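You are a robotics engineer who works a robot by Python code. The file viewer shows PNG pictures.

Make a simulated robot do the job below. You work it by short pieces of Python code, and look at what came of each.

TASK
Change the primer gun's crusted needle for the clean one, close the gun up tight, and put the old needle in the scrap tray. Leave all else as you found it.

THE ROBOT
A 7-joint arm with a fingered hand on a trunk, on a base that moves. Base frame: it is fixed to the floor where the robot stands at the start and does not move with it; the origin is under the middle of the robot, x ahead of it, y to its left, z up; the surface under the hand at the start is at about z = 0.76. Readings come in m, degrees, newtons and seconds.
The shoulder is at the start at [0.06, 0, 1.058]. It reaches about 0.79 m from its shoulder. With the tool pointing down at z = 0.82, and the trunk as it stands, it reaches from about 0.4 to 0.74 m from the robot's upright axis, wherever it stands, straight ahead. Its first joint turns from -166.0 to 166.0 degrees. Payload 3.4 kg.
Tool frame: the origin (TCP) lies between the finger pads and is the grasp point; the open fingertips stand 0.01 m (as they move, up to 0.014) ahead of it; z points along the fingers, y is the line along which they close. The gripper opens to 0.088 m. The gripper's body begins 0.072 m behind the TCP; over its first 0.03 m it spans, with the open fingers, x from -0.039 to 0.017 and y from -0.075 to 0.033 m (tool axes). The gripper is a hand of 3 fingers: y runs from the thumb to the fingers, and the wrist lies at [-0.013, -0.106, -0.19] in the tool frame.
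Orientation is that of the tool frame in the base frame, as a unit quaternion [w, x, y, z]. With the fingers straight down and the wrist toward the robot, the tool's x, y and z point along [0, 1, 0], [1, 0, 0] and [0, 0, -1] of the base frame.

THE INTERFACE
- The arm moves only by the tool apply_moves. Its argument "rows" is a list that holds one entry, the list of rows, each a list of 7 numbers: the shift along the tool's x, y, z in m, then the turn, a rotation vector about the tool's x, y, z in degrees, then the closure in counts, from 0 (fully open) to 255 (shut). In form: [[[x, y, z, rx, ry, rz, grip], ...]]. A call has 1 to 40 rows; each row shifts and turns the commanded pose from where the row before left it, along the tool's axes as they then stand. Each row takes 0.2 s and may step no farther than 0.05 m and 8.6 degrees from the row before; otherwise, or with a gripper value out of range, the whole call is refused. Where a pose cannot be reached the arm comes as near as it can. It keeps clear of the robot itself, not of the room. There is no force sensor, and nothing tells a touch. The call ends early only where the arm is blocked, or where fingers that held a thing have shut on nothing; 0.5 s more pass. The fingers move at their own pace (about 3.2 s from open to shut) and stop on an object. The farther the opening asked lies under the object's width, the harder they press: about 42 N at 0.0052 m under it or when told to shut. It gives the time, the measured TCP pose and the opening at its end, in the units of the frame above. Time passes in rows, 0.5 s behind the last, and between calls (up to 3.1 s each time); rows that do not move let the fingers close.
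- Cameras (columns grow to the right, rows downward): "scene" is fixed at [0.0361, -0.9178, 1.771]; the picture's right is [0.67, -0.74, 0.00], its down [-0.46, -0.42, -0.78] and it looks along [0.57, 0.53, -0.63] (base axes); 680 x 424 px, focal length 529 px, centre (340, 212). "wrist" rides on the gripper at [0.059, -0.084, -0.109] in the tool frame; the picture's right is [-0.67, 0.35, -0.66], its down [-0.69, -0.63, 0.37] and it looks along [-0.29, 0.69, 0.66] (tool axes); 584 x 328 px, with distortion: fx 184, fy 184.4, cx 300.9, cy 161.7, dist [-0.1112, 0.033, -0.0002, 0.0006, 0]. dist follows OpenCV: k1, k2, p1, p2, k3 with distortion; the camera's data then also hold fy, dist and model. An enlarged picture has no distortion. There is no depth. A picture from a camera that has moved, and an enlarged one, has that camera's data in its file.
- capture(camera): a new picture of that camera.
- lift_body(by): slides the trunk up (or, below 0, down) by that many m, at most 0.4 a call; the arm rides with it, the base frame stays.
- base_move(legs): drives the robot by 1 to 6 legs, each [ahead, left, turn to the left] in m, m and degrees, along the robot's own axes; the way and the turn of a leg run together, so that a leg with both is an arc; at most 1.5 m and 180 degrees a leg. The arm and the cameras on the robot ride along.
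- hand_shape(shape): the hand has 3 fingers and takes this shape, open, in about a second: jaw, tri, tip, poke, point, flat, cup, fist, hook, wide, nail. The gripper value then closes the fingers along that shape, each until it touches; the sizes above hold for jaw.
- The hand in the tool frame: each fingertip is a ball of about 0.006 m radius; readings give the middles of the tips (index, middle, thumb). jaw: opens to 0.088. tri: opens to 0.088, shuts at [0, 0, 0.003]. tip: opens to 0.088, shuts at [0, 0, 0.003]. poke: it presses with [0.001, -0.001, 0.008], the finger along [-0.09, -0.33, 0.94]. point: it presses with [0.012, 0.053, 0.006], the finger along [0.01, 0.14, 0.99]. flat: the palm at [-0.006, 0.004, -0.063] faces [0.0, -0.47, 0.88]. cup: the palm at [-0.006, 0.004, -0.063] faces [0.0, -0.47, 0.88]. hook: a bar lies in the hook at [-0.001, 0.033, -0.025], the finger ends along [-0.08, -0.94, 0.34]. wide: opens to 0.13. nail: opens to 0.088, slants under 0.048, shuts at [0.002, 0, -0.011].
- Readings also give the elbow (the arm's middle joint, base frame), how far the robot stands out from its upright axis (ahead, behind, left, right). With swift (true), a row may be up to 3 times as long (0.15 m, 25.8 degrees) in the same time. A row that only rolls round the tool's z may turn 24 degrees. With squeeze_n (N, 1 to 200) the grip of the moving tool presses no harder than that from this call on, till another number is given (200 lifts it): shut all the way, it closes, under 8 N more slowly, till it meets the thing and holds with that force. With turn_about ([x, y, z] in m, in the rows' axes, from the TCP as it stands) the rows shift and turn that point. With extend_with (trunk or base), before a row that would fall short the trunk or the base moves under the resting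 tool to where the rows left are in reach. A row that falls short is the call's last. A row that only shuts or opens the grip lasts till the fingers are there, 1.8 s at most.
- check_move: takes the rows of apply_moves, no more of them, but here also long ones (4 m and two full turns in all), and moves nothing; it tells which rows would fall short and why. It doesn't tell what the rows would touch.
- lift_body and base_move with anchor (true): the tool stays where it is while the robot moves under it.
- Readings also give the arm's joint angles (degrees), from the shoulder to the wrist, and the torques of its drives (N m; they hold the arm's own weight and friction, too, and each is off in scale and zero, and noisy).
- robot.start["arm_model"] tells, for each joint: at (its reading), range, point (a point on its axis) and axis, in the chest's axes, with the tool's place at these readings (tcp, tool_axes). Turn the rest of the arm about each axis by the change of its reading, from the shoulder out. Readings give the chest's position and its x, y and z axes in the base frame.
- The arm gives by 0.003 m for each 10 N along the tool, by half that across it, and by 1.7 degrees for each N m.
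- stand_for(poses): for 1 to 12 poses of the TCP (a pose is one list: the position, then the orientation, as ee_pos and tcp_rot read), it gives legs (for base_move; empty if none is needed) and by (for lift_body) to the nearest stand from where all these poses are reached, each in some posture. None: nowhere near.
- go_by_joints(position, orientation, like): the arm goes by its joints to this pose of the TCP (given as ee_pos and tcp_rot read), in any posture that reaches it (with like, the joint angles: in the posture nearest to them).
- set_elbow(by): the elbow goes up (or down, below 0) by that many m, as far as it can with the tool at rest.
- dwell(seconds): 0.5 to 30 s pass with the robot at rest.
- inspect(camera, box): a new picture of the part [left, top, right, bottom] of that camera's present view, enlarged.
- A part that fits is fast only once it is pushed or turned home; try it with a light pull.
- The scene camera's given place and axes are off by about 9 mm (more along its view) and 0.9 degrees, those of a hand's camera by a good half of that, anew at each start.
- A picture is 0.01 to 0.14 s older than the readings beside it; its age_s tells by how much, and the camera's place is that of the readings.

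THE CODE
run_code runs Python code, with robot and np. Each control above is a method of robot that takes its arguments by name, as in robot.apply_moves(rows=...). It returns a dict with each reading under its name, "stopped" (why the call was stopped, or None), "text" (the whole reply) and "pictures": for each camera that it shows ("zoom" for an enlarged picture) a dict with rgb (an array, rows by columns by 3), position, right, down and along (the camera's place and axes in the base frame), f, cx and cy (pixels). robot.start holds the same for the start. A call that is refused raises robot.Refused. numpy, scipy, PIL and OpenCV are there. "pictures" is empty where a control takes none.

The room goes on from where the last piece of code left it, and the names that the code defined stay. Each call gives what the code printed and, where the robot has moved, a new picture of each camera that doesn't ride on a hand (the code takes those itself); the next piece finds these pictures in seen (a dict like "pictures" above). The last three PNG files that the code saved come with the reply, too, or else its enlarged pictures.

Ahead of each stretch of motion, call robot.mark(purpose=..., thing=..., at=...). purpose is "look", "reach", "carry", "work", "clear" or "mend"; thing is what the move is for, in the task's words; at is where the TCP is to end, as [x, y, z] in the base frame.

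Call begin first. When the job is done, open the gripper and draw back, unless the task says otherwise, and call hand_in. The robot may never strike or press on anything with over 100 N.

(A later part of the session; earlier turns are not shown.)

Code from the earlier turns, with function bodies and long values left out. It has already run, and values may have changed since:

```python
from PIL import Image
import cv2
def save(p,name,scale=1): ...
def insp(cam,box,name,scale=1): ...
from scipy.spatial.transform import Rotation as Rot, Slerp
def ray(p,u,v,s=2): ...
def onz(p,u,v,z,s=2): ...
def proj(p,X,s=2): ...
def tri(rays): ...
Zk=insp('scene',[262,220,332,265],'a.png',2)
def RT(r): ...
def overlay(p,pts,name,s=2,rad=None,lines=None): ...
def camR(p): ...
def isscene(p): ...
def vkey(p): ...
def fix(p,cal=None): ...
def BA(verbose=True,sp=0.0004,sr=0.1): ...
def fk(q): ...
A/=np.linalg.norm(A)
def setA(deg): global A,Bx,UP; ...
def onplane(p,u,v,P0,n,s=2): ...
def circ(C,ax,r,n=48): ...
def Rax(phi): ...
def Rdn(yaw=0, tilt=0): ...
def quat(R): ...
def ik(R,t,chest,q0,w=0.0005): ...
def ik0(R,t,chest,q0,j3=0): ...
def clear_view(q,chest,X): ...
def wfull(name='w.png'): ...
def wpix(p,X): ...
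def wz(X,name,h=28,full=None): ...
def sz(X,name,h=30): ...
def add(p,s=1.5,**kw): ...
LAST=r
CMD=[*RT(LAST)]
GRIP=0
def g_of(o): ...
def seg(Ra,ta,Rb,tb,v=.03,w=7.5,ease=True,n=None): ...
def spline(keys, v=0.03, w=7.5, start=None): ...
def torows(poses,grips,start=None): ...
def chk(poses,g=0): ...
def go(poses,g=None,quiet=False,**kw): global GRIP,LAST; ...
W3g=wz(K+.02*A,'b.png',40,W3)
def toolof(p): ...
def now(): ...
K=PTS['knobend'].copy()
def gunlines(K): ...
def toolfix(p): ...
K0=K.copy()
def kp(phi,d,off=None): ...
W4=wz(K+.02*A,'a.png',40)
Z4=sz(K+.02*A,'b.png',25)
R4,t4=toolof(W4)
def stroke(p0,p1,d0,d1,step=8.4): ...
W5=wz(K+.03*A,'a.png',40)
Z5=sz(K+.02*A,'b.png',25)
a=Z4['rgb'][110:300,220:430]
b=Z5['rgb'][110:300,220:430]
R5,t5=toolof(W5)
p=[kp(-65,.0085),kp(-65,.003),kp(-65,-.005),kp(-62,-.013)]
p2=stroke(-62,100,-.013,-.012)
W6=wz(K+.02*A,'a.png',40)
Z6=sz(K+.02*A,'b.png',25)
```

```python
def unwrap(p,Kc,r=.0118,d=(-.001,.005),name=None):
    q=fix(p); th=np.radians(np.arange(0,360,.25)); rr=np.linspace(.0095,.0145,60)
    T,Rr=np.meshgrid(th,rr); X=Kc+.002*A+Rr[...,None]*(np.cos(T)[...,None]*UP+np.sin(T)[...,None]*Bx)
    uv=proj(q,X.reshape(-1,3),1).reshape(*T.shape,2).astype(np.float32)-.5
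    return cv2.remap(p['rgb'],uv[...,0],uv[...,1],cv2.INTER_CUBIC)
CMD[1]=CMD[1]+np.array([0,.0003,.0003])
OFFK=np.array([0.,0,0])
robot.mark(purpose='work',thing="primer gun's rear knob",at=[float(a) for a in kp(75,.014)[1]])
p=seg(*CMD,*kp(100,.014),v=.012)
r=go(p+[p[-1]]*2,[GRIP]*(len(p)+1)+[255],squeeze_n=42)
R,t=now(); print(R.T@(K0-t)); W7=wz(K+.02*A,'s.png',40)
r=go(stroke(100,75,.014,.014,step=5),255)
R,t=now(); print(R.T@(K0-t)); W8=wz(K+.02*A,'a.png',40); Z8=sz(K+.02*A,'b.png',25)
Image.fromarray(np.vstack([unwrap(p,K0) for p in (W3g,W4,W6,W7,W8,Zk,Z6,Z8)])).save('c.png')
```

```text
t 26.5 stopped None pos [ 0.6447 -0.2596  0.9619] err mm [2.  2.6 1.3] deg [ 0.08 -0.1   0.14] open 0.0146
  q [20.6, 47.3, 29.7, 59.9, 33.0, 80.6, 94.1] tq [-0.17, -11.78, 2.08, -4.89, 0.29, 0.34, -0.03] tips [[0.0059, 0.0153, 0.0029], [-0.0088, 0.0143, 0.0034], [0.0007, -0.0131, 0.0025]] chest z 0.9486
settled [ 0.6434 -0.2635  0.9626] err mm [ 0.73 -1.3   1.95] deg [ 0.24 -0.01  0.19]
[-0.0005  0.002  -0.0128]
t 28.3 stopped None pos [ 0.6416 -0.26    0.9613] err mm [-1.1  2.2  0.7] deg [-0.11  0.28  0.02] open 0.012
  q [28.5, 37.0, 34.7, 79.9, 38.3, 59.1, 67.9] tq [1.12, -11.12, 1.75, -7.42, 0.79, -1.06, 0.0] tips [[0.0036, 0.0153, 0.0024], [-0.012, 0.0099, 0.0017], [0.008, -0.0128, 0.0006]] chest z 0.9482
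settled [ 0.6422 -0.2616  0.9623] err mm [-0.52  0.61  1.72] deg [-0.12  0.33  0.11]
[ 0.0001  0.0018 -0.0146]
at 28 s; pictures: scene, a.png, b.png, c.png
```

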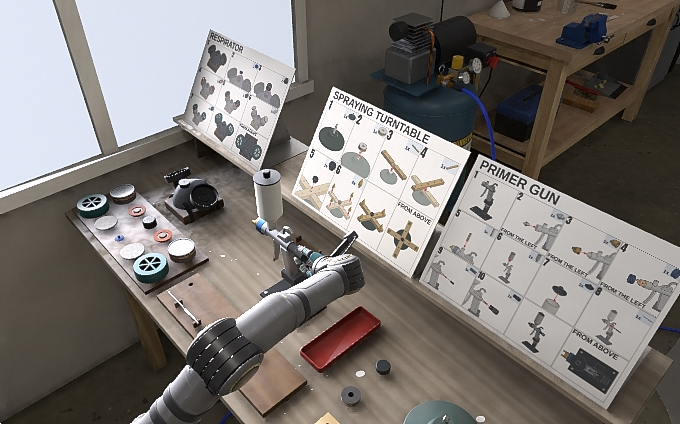

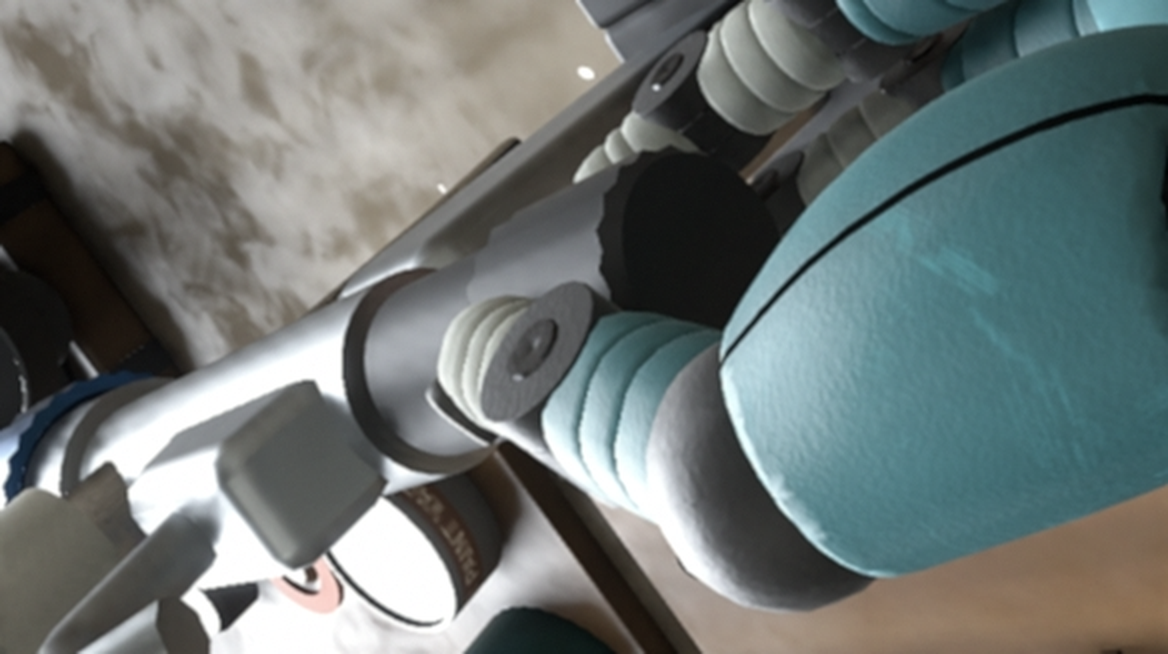

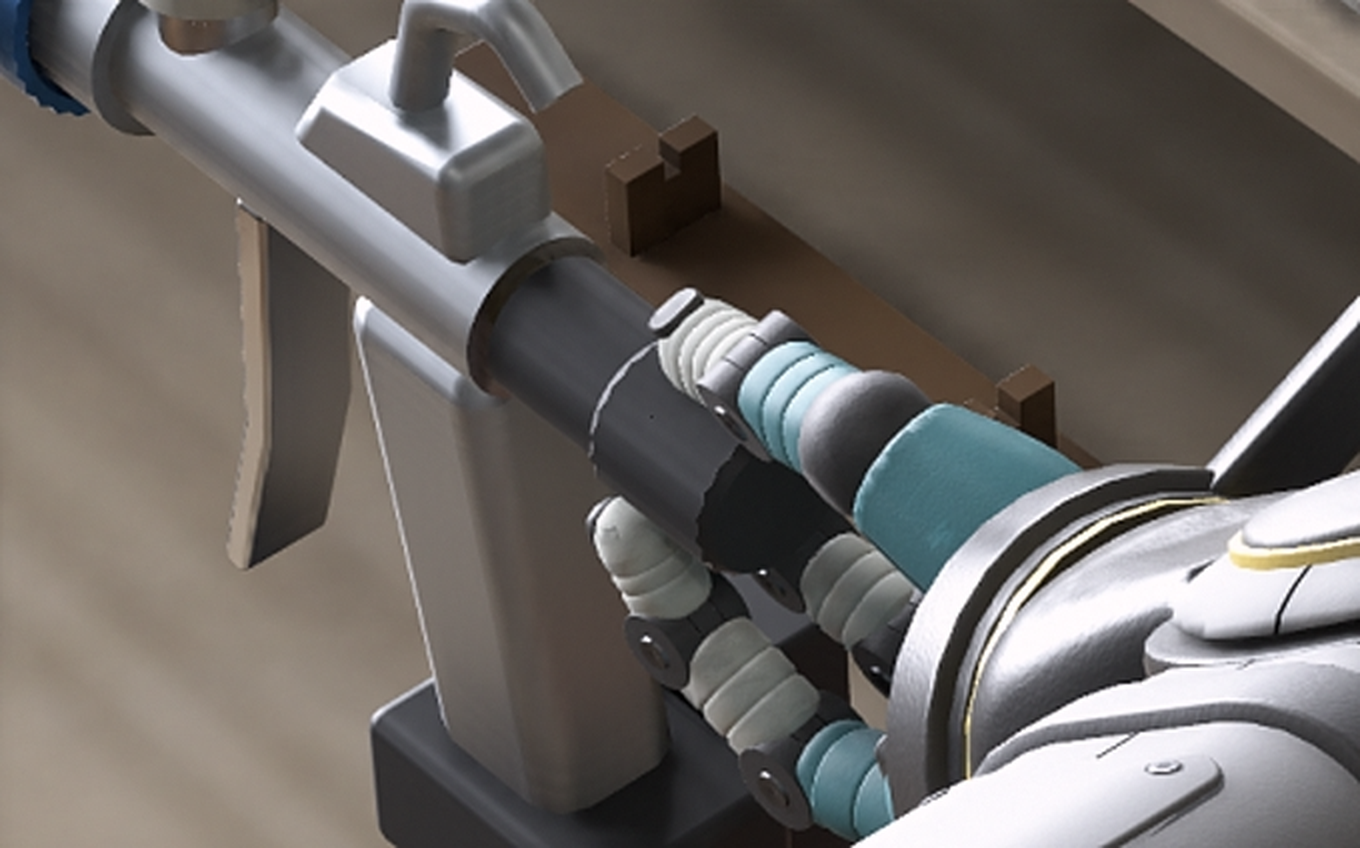

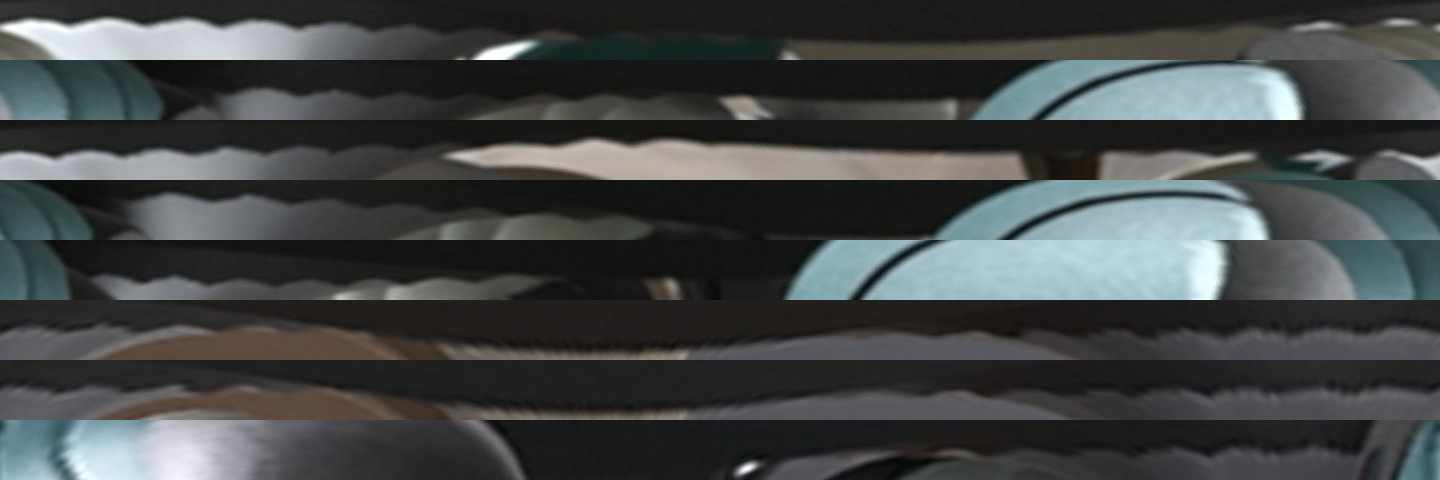

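```python
def sp(tilt,d,depth=.001):
    R=Rdn(0,tilt); return (R,K0+d*A-R@np.array([0,0,depth]))
robot.mark(purpose='mend',thing="primer gun's rear knob",at=[float(a) for a in sp(0,.014)[1]])
CMD[1]=CMD[1]+np.array([0,.0005,.001])
Ra,Rb=Rax(75),Rdn(0,0); S=Slerp([0,1],Rot.from_matrix([Ra,Rb]))
p0=[tuple(CMD)]
keys=[(S(.04).as_matrix(),K0-.006*A),(S(.25).as_matrix(),K0-.022*A),(S(.75).as_matrix(),K0-.022*A+.004*UP),(S(.97).as_matrix(),K0-.005*A+.002*UP),sp(0,.014)]
p=spline(keys,v=.012,w=8)
st=[sp(a,.014) for a in np.linspace(0,80,11)[1:]]
print(len(p)); chk(p+st)
r=go(p0+p+[p[-1]],[g_of(.04)]*(len(p)+2))
R,t=now(); print(R.T@(K0-t)); W9=wz(K+.03*A,'a.png',50); Z9=sz(K+.02*A,'b.png',30)
```

```text
18
every row is in reach
fingertips at the last pose, as now bent (base frame): [[0.648, -0.258, 0.974], [0.645, -0.273, 0.97], [0.642, -0.253, 0.948]]
t 33.6 stopped None pos [ 0.6432 -0.2607  0.961 ] err mm [ 0.5  1.5 -0.6] deg [ 0.24 -0.09 -0.24] open 0.0402
  q [-3.5, 23.2, 20.7, 78.9, -31.2, 48.3, 40.3] tq [-0.43, -10.69, 1.0, -5.41, -0.23, -0.35, 0.05] tips [[0.0049, 0.0261, 0.0027], [-0.0098, 0.0261, 0.0038], [0.0001, -0.0274, 0.0025]] chest z 0.9482
settled [ 0.6424 -0.2617  0.9615] err mm [-0.3   0.57 -0.12] deg [ 0.3  -0.01 -0.22]
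[-0.0145  0.0004  0.0008]
at 34 s; pictures: scene, a.png, b.png
```

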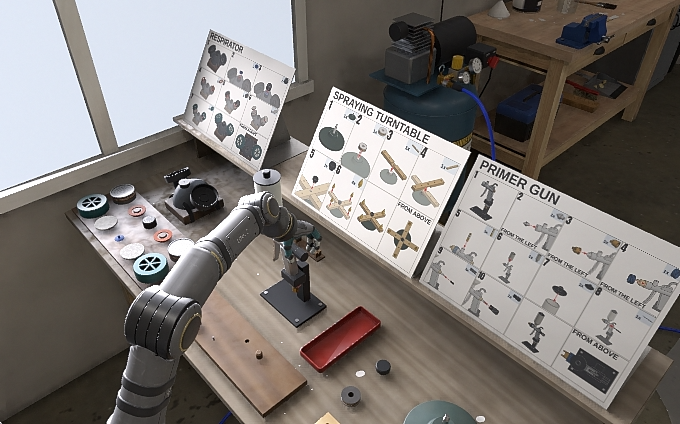

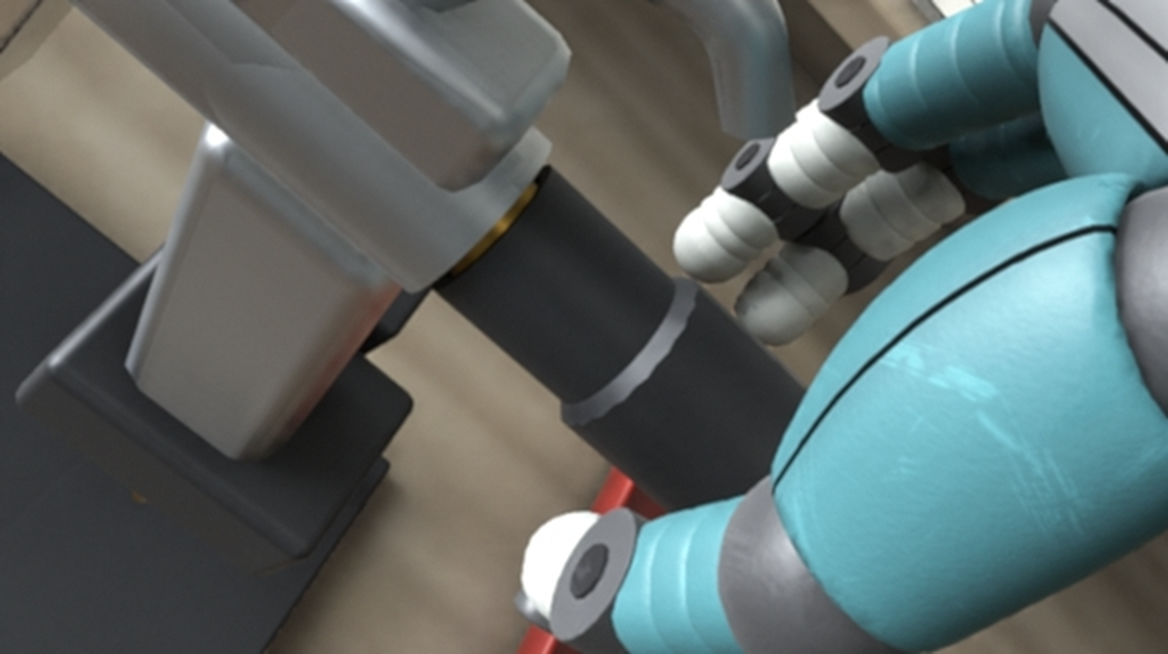

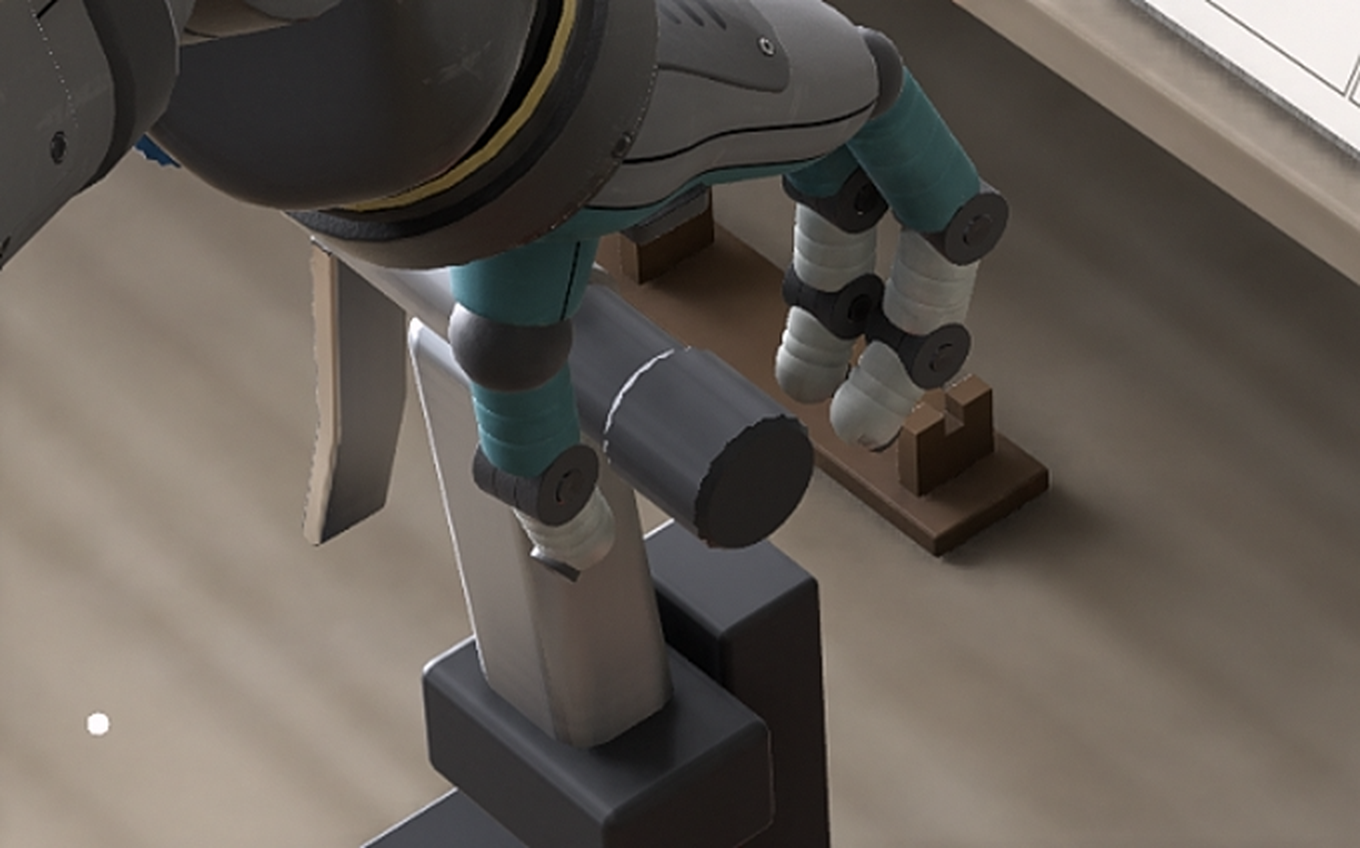

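```python
robot.mark(purpose='work',thing="primer gun's rear knob",at=[float(a) for a in sp(80,.014)[1]])
def sstroke(a0,a1,d0,d1,step=5,depth=.001):
    n=int(np.ceil(abs(a1-a0)/step))+1; w=np.ones(n); w[0]=w[-1]=.5; s=np.cumsum(w)/w.sum()
    return [sp(a0+(a1-a0)*a,d0+(d1-d0)*a,depth) for a in s]
r=go([tuple(CMD)],255,squeeze_n=42)
Z10=sz(K+.02*A,'s.png',25)
r=go(sstroke(0,30,.014,.014),255)
R,t=now(); print(R.T@(K0-t)); W11=wz(K+.03*A,'a.png',50); Z11=sz(K+.02*A,'b.png',25)
def cmp(*Zs,name='c.png'):
    Image.fromarray(np.hstack([z['rgb'][110:320,220:450] for z in Zs])).resize((230*len(Zs)*3,210*3),Image.LANCZOS).save(name)
cmp(Z10,Z11)
```

```text
t 35.4 stopped None pos [ 0.6412 -0.2608  0.9584] err mm [-1.5  1.4 -3.2] deg [ 0.18  0.32 -0.24] open 0.0127
  q [-3.4, 23.3, 20.8, 79.0, -31.0, 48.3, 40.1] tq [-0.02, -13.77, 1.41, -8.65, -0.48, -1.34, 0.1] tips [[0.0048, 0.0142, 0.0032], [-0.008, 0.0138, 0.004], [0.0001, -0.0139, 0.002]] chest z 0.9473
t 37.3 stopped None pos [ 0.6447 -0.2598  0.9594] err mm [ 2.5  2.4 -2.1] deg [0.18 0.13 0.3 ] open 0.0115
  q [-20.1, 11.0, 4.1, 109.0, -98.6, 26.9, 111.3] tq [-1.15, -12.48, 0.7, -8.23, -0.64, 0.65, 0.15] tips [[0.0054, 0.0123, 0.0034], [-0.0089, 0.0137, 0.0035], [-0.0003, -0.0145, 0.0023]] chest z 0.9461
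settled [ 0.6447 -0.2613  0.9581] err mm [ 2.47  0.87 -3.32] deg [0.24 0.25 0.3 ]
[-0.0151 -0.0005 -0.0032]
at 37 s; pictures: scene, a.png, b.png, c.png
```

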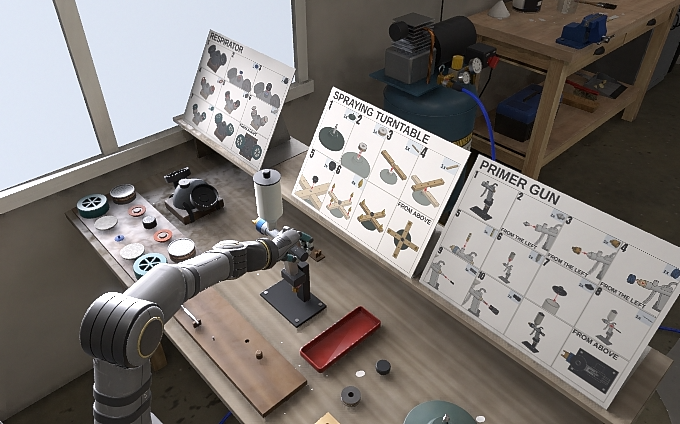

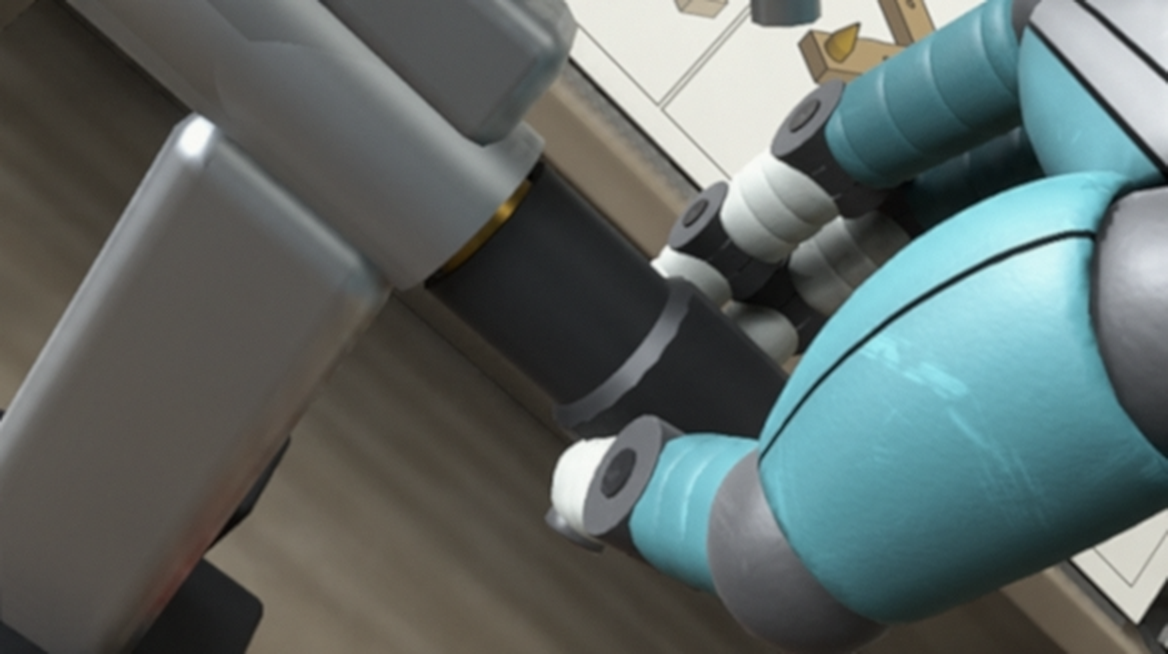

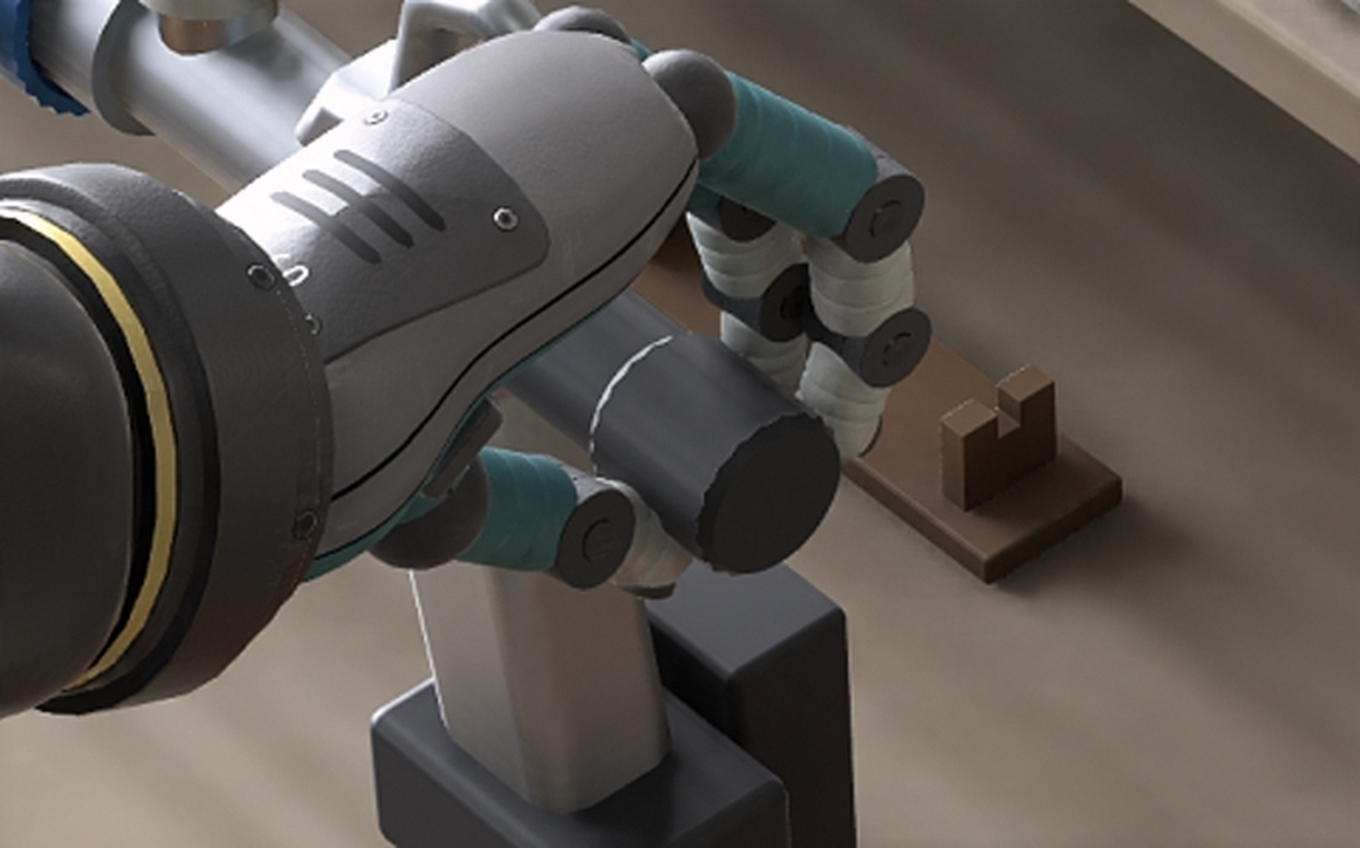

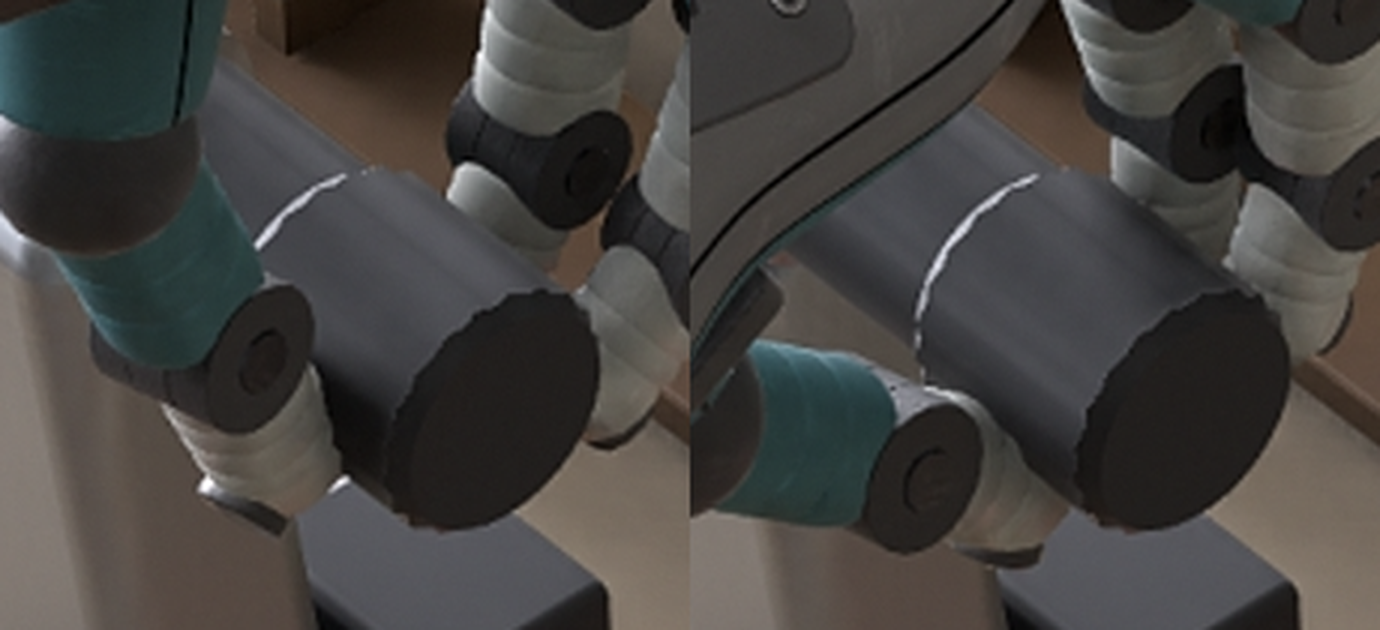

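```python
r=go(sstroke(30,60,.014,.0137,depth=.002),255)
R,t=now(); print(R.T@(K0-t)); W12=wz(K+.03*A,'a.png',50); Z12=sz(K+.02*A,'s.png',25)
cmp(Z10,Z11,Z12,name='b.png')
im=np.vstack([np.roll(unwrap(p,K0),720,1) for p in (Zk,Z6,Z10,Z11,Z12)]); Image.fromarray(np.clip(im.astype(int)*2,0,255).astype(np.uint8)).save('c.png')
```

```text
t 39.4 stopped None pos [ 0.6465 -0.2599  0.9603] err mm [ 5.6  2.5 -1.3] deg [0.34 0.1  0.4 ] open 0.0114
  q [-21.8, 19.7, 5.0, 121.0, -145.4, 64.4, 157.6] tq [-1.92, -10.83, 2.02, -4.41, -0.72, 1.43, 0.17] tips [[0.0054, 0.0123, 0.0034], [-0.0089, 0.0137, 0.0035], [-0.0002, -0.0148, 0.0027]] chest z 0.9462
settled [ 0.6446 -0.2603  0.9608] err mm [ 3.66  2.06 -0.79] deg [0.25 0.08 0.34]
[-0.016  -0.001  -0.0015]
at 39 s; pictures: scene, a.png, s.png, c.png
```

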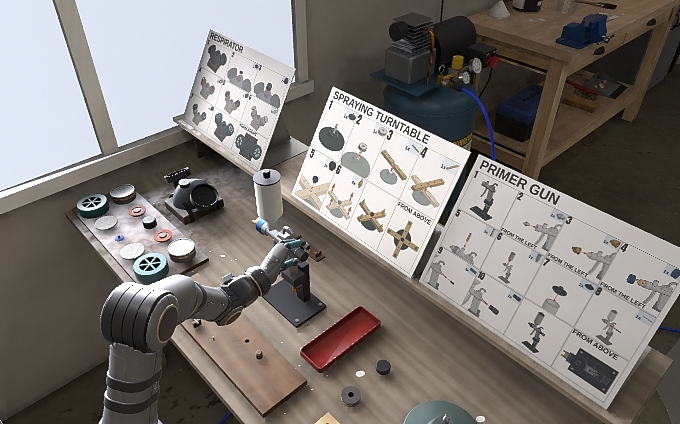

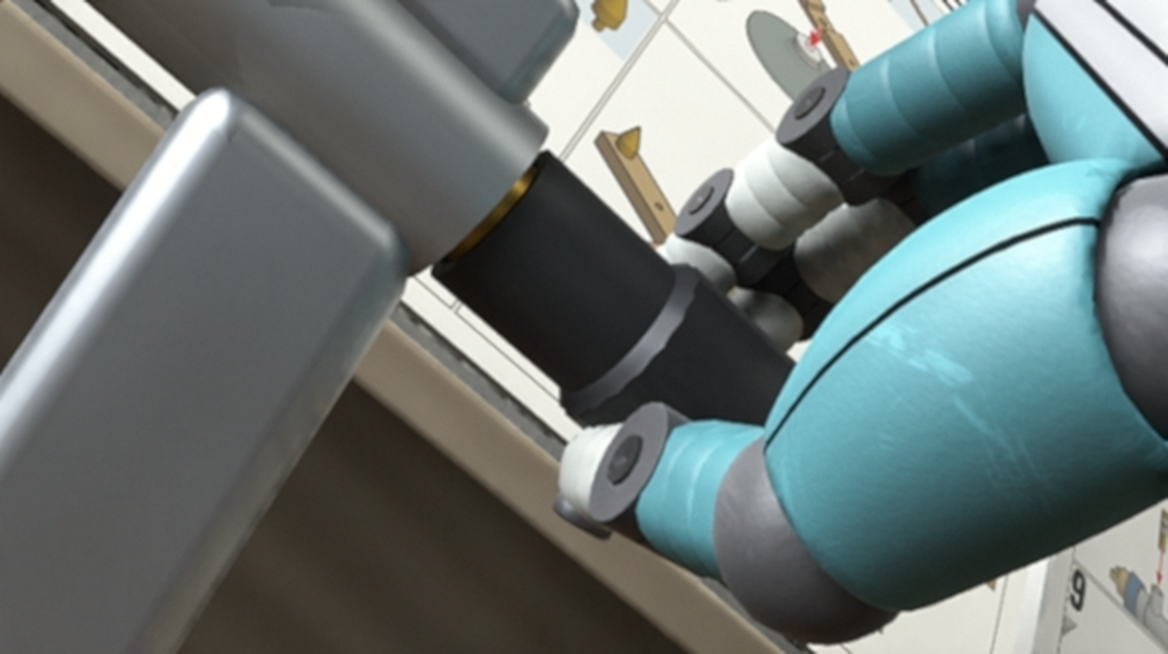

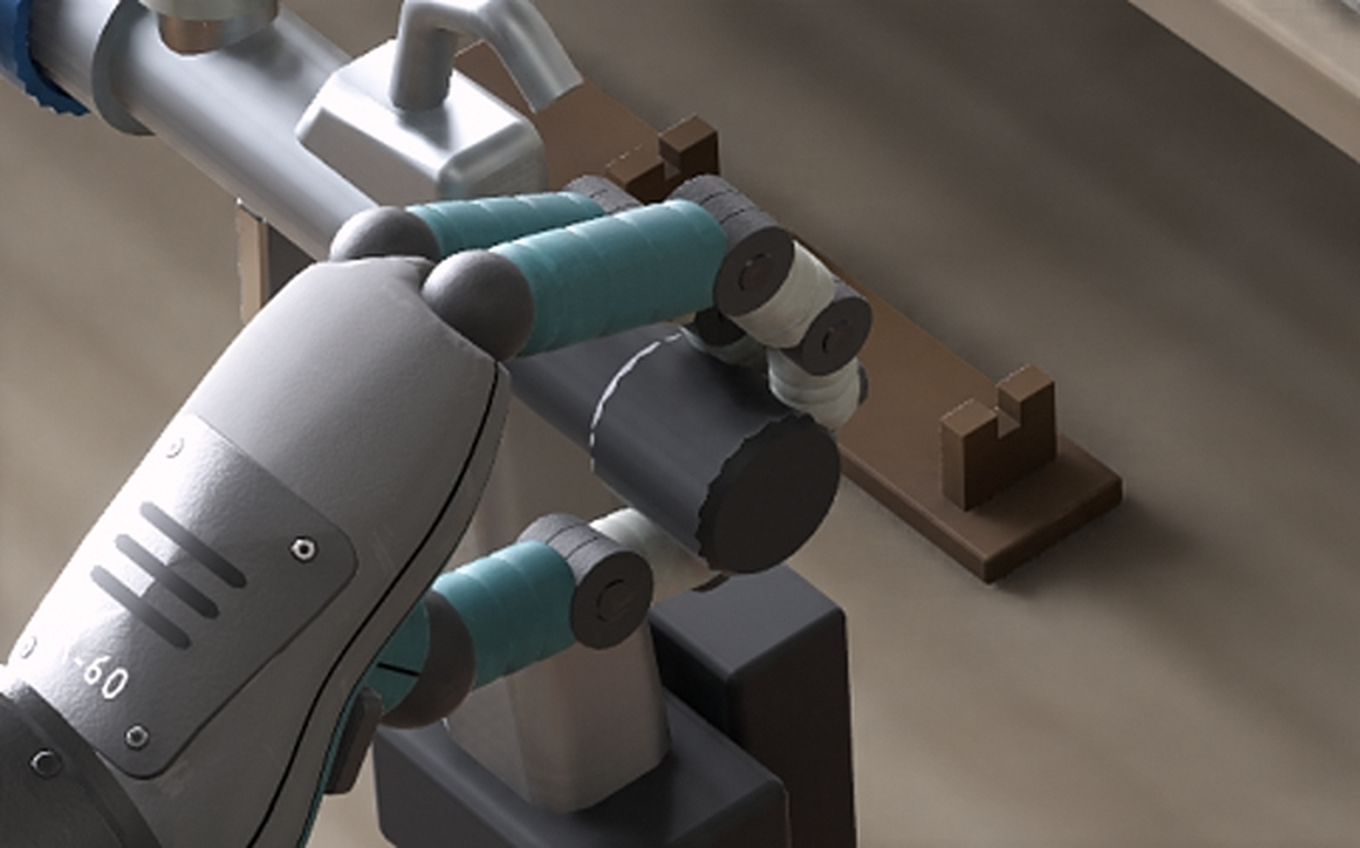

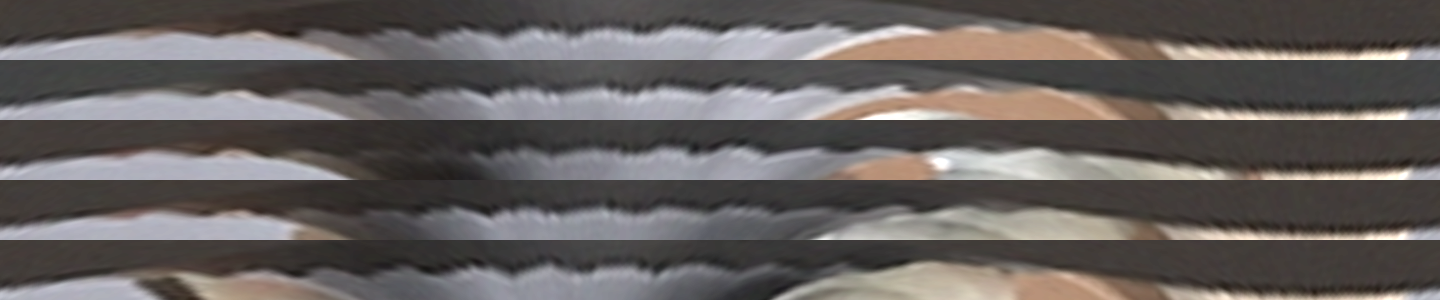

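```python
def Rmix(phi,beta): return Rax(phi)@Rot.from_euler('y',-beta,degrees=True).as_matrix()
print(np.abs(Rmix(-60,90)-Rdn(0,60)).max())
OFFK=np.array([-.001,0,0])
robot.mark(purpose='reach',thing="primer gun's rear knob",at=[float(a) for a in kp(115,.011)[1]])
keys=[(Rmix(-45,90),K0+.006*A),(Rmix(-20,88),K0-.014*A),(Rmix(15,68),K0-.024*A),(Rmix(60,30),K0-.022*A),(Rmix(95,4),K0-.008*A),kp(115,.011)]
p=spline(keys,v=.012,w=8); print(len(p))
c=chk(p+[kp(a,.011) for a in np.linspace(115,-65,7)[1:]])
if 'every row is in reach' in c['text']:
    r=go([tuple(CMD)]+p,g_of(.038))
    R,t=now(); print(R.T@(K0-t)); W13=wz(K+.02*A,'a.png',40); Z13=sz(K+.02*A,'b.png',25)
```

```text
2.220446049250313e-16
27
every row is in reach
fingertips at the last pose, as now bent (base frame): [[0.643, -0.261, 0.974], [0.656, -0.261, 0.968], [0.636, -0.261, 0.947]]
t 46.4 stopped None pos [ 0.6446 -0.2635  0.9577] err mm [ 1.3  1.8 -2.5] deg [ 0.16  0.25 -0.23] open 0.039
  q [14.5, 55.6, 23.1, 44.6, 36.8, 95.0, 108.1] tq [-0.48, -13.25, 1.91, -5.1, 0.47, 0.26, 0.0] tips [[0.0051, 0.0251, 0.0031], [-0.008, 0.0254, 0.0034], [0.0004, -0.0258, 0.001]] chest z 0.9468
settled [ 0.6444 -0.2656  0.9596] err mm [ 1.04 -0.27 -0.56] deg [ 0.21  0.2  -0.03]
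[-0.0022 -0.0001 -0.0108]
at 46 s; pictures: scene, a.png, b.png
```

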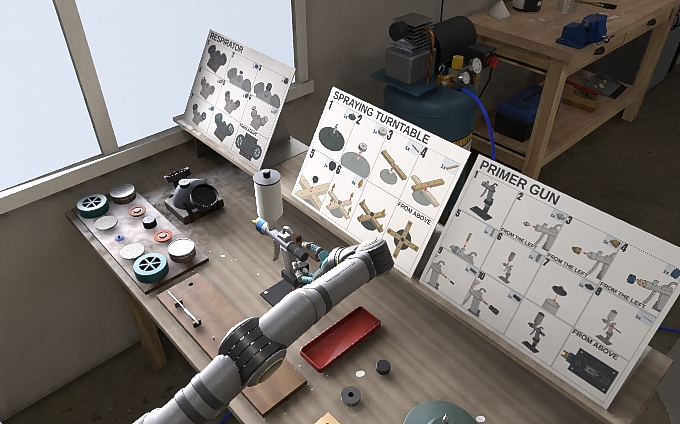

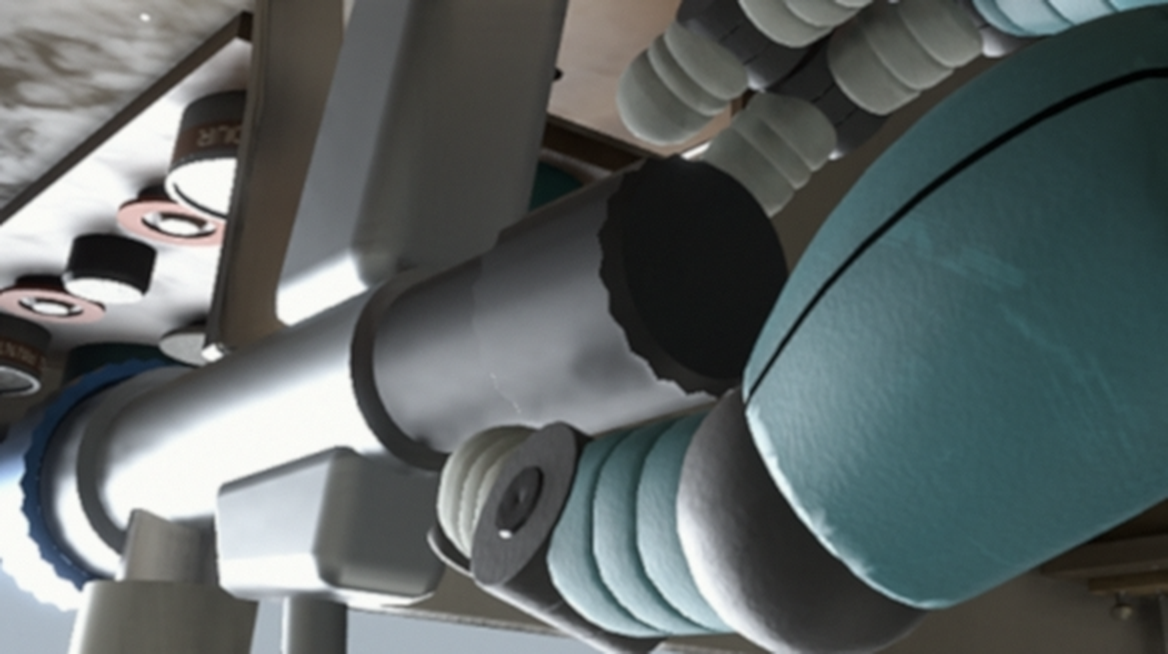

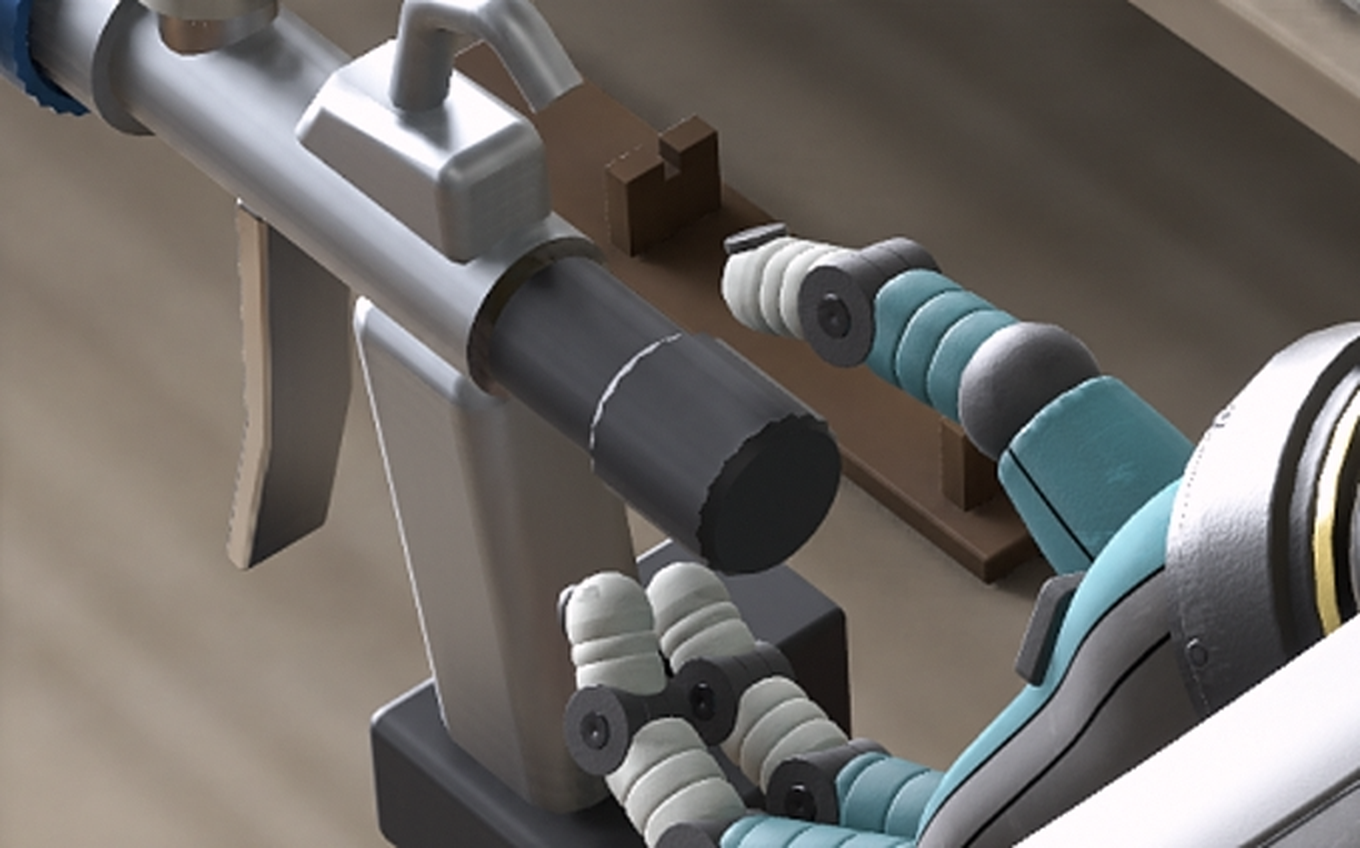

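```python
robot.mark(purpose='work',thing="primer gun's rear knob",at=[float(a) for a in kp(-65,.010)[1]])
r=go([tuple(CMD)]+stroke(115,85,.011,.0108,step=6),255,squeeze_n=15)
Z14=sz(K+.02*A,'s.png',25)
if r['fingertips'][2][0]<.004:
    r=go(stroke(85,-65,.0108,.010),255)
R,t=now(); print(R.T@(K0-t)); W15=wz(K+.02*A,'a.png',40); Z15=sz(K+.02*A,'b.png',25)
cmp(Z13,Z14,Z15)
```

```text
t 49.5 stopped None pos [ 0.6451 -0.2628  0.9602] err mm [ 1.7  2.7 -0.5] deg [ 0.2  -0.04  0.17] open 0.018
  q [22.0, 39.5, 26.5, 72.3, 39.4, 69.0, 76.6] tq [0.02, -13.05, 2.69, -5.62, 0.88, -0.09, -0.09] tips [[0.0045, 0.0137, 0.0031], [-0.0102, 0.0124, 0.0036], [0.0011, -0.0159, 0.0018]] chest z 0.9468
t 53.8 stopped None pos [ 0.6422 -0.265   0.9616] err mm [0.8 1.1 0.6] deg [ 0.46 -0.09  0.03] open 0.0179
  q [41.3, 76.3, 57.7, 79.6, 78.7, 71.4, -114.3] tq [0.37, -10.97, 4.66, -2.99, 0.49, 0.13, -0.11] tips [[0.006, 0.014, 0.0035], [-0.0089, 0.0126, 0.0029], [0.0, -0.0163, 0.0021]] chest z 0.9478
settled [ 0.6424 -0.2643  0.961 ] err mm [ 0.97  1.87 -0.  ] deg [ 0.48 -0.16 -0.13]
[-0.0002 -0.0002 -0.0119]
at 54 s; pictures: scene, s.png, a.png, b.png
```

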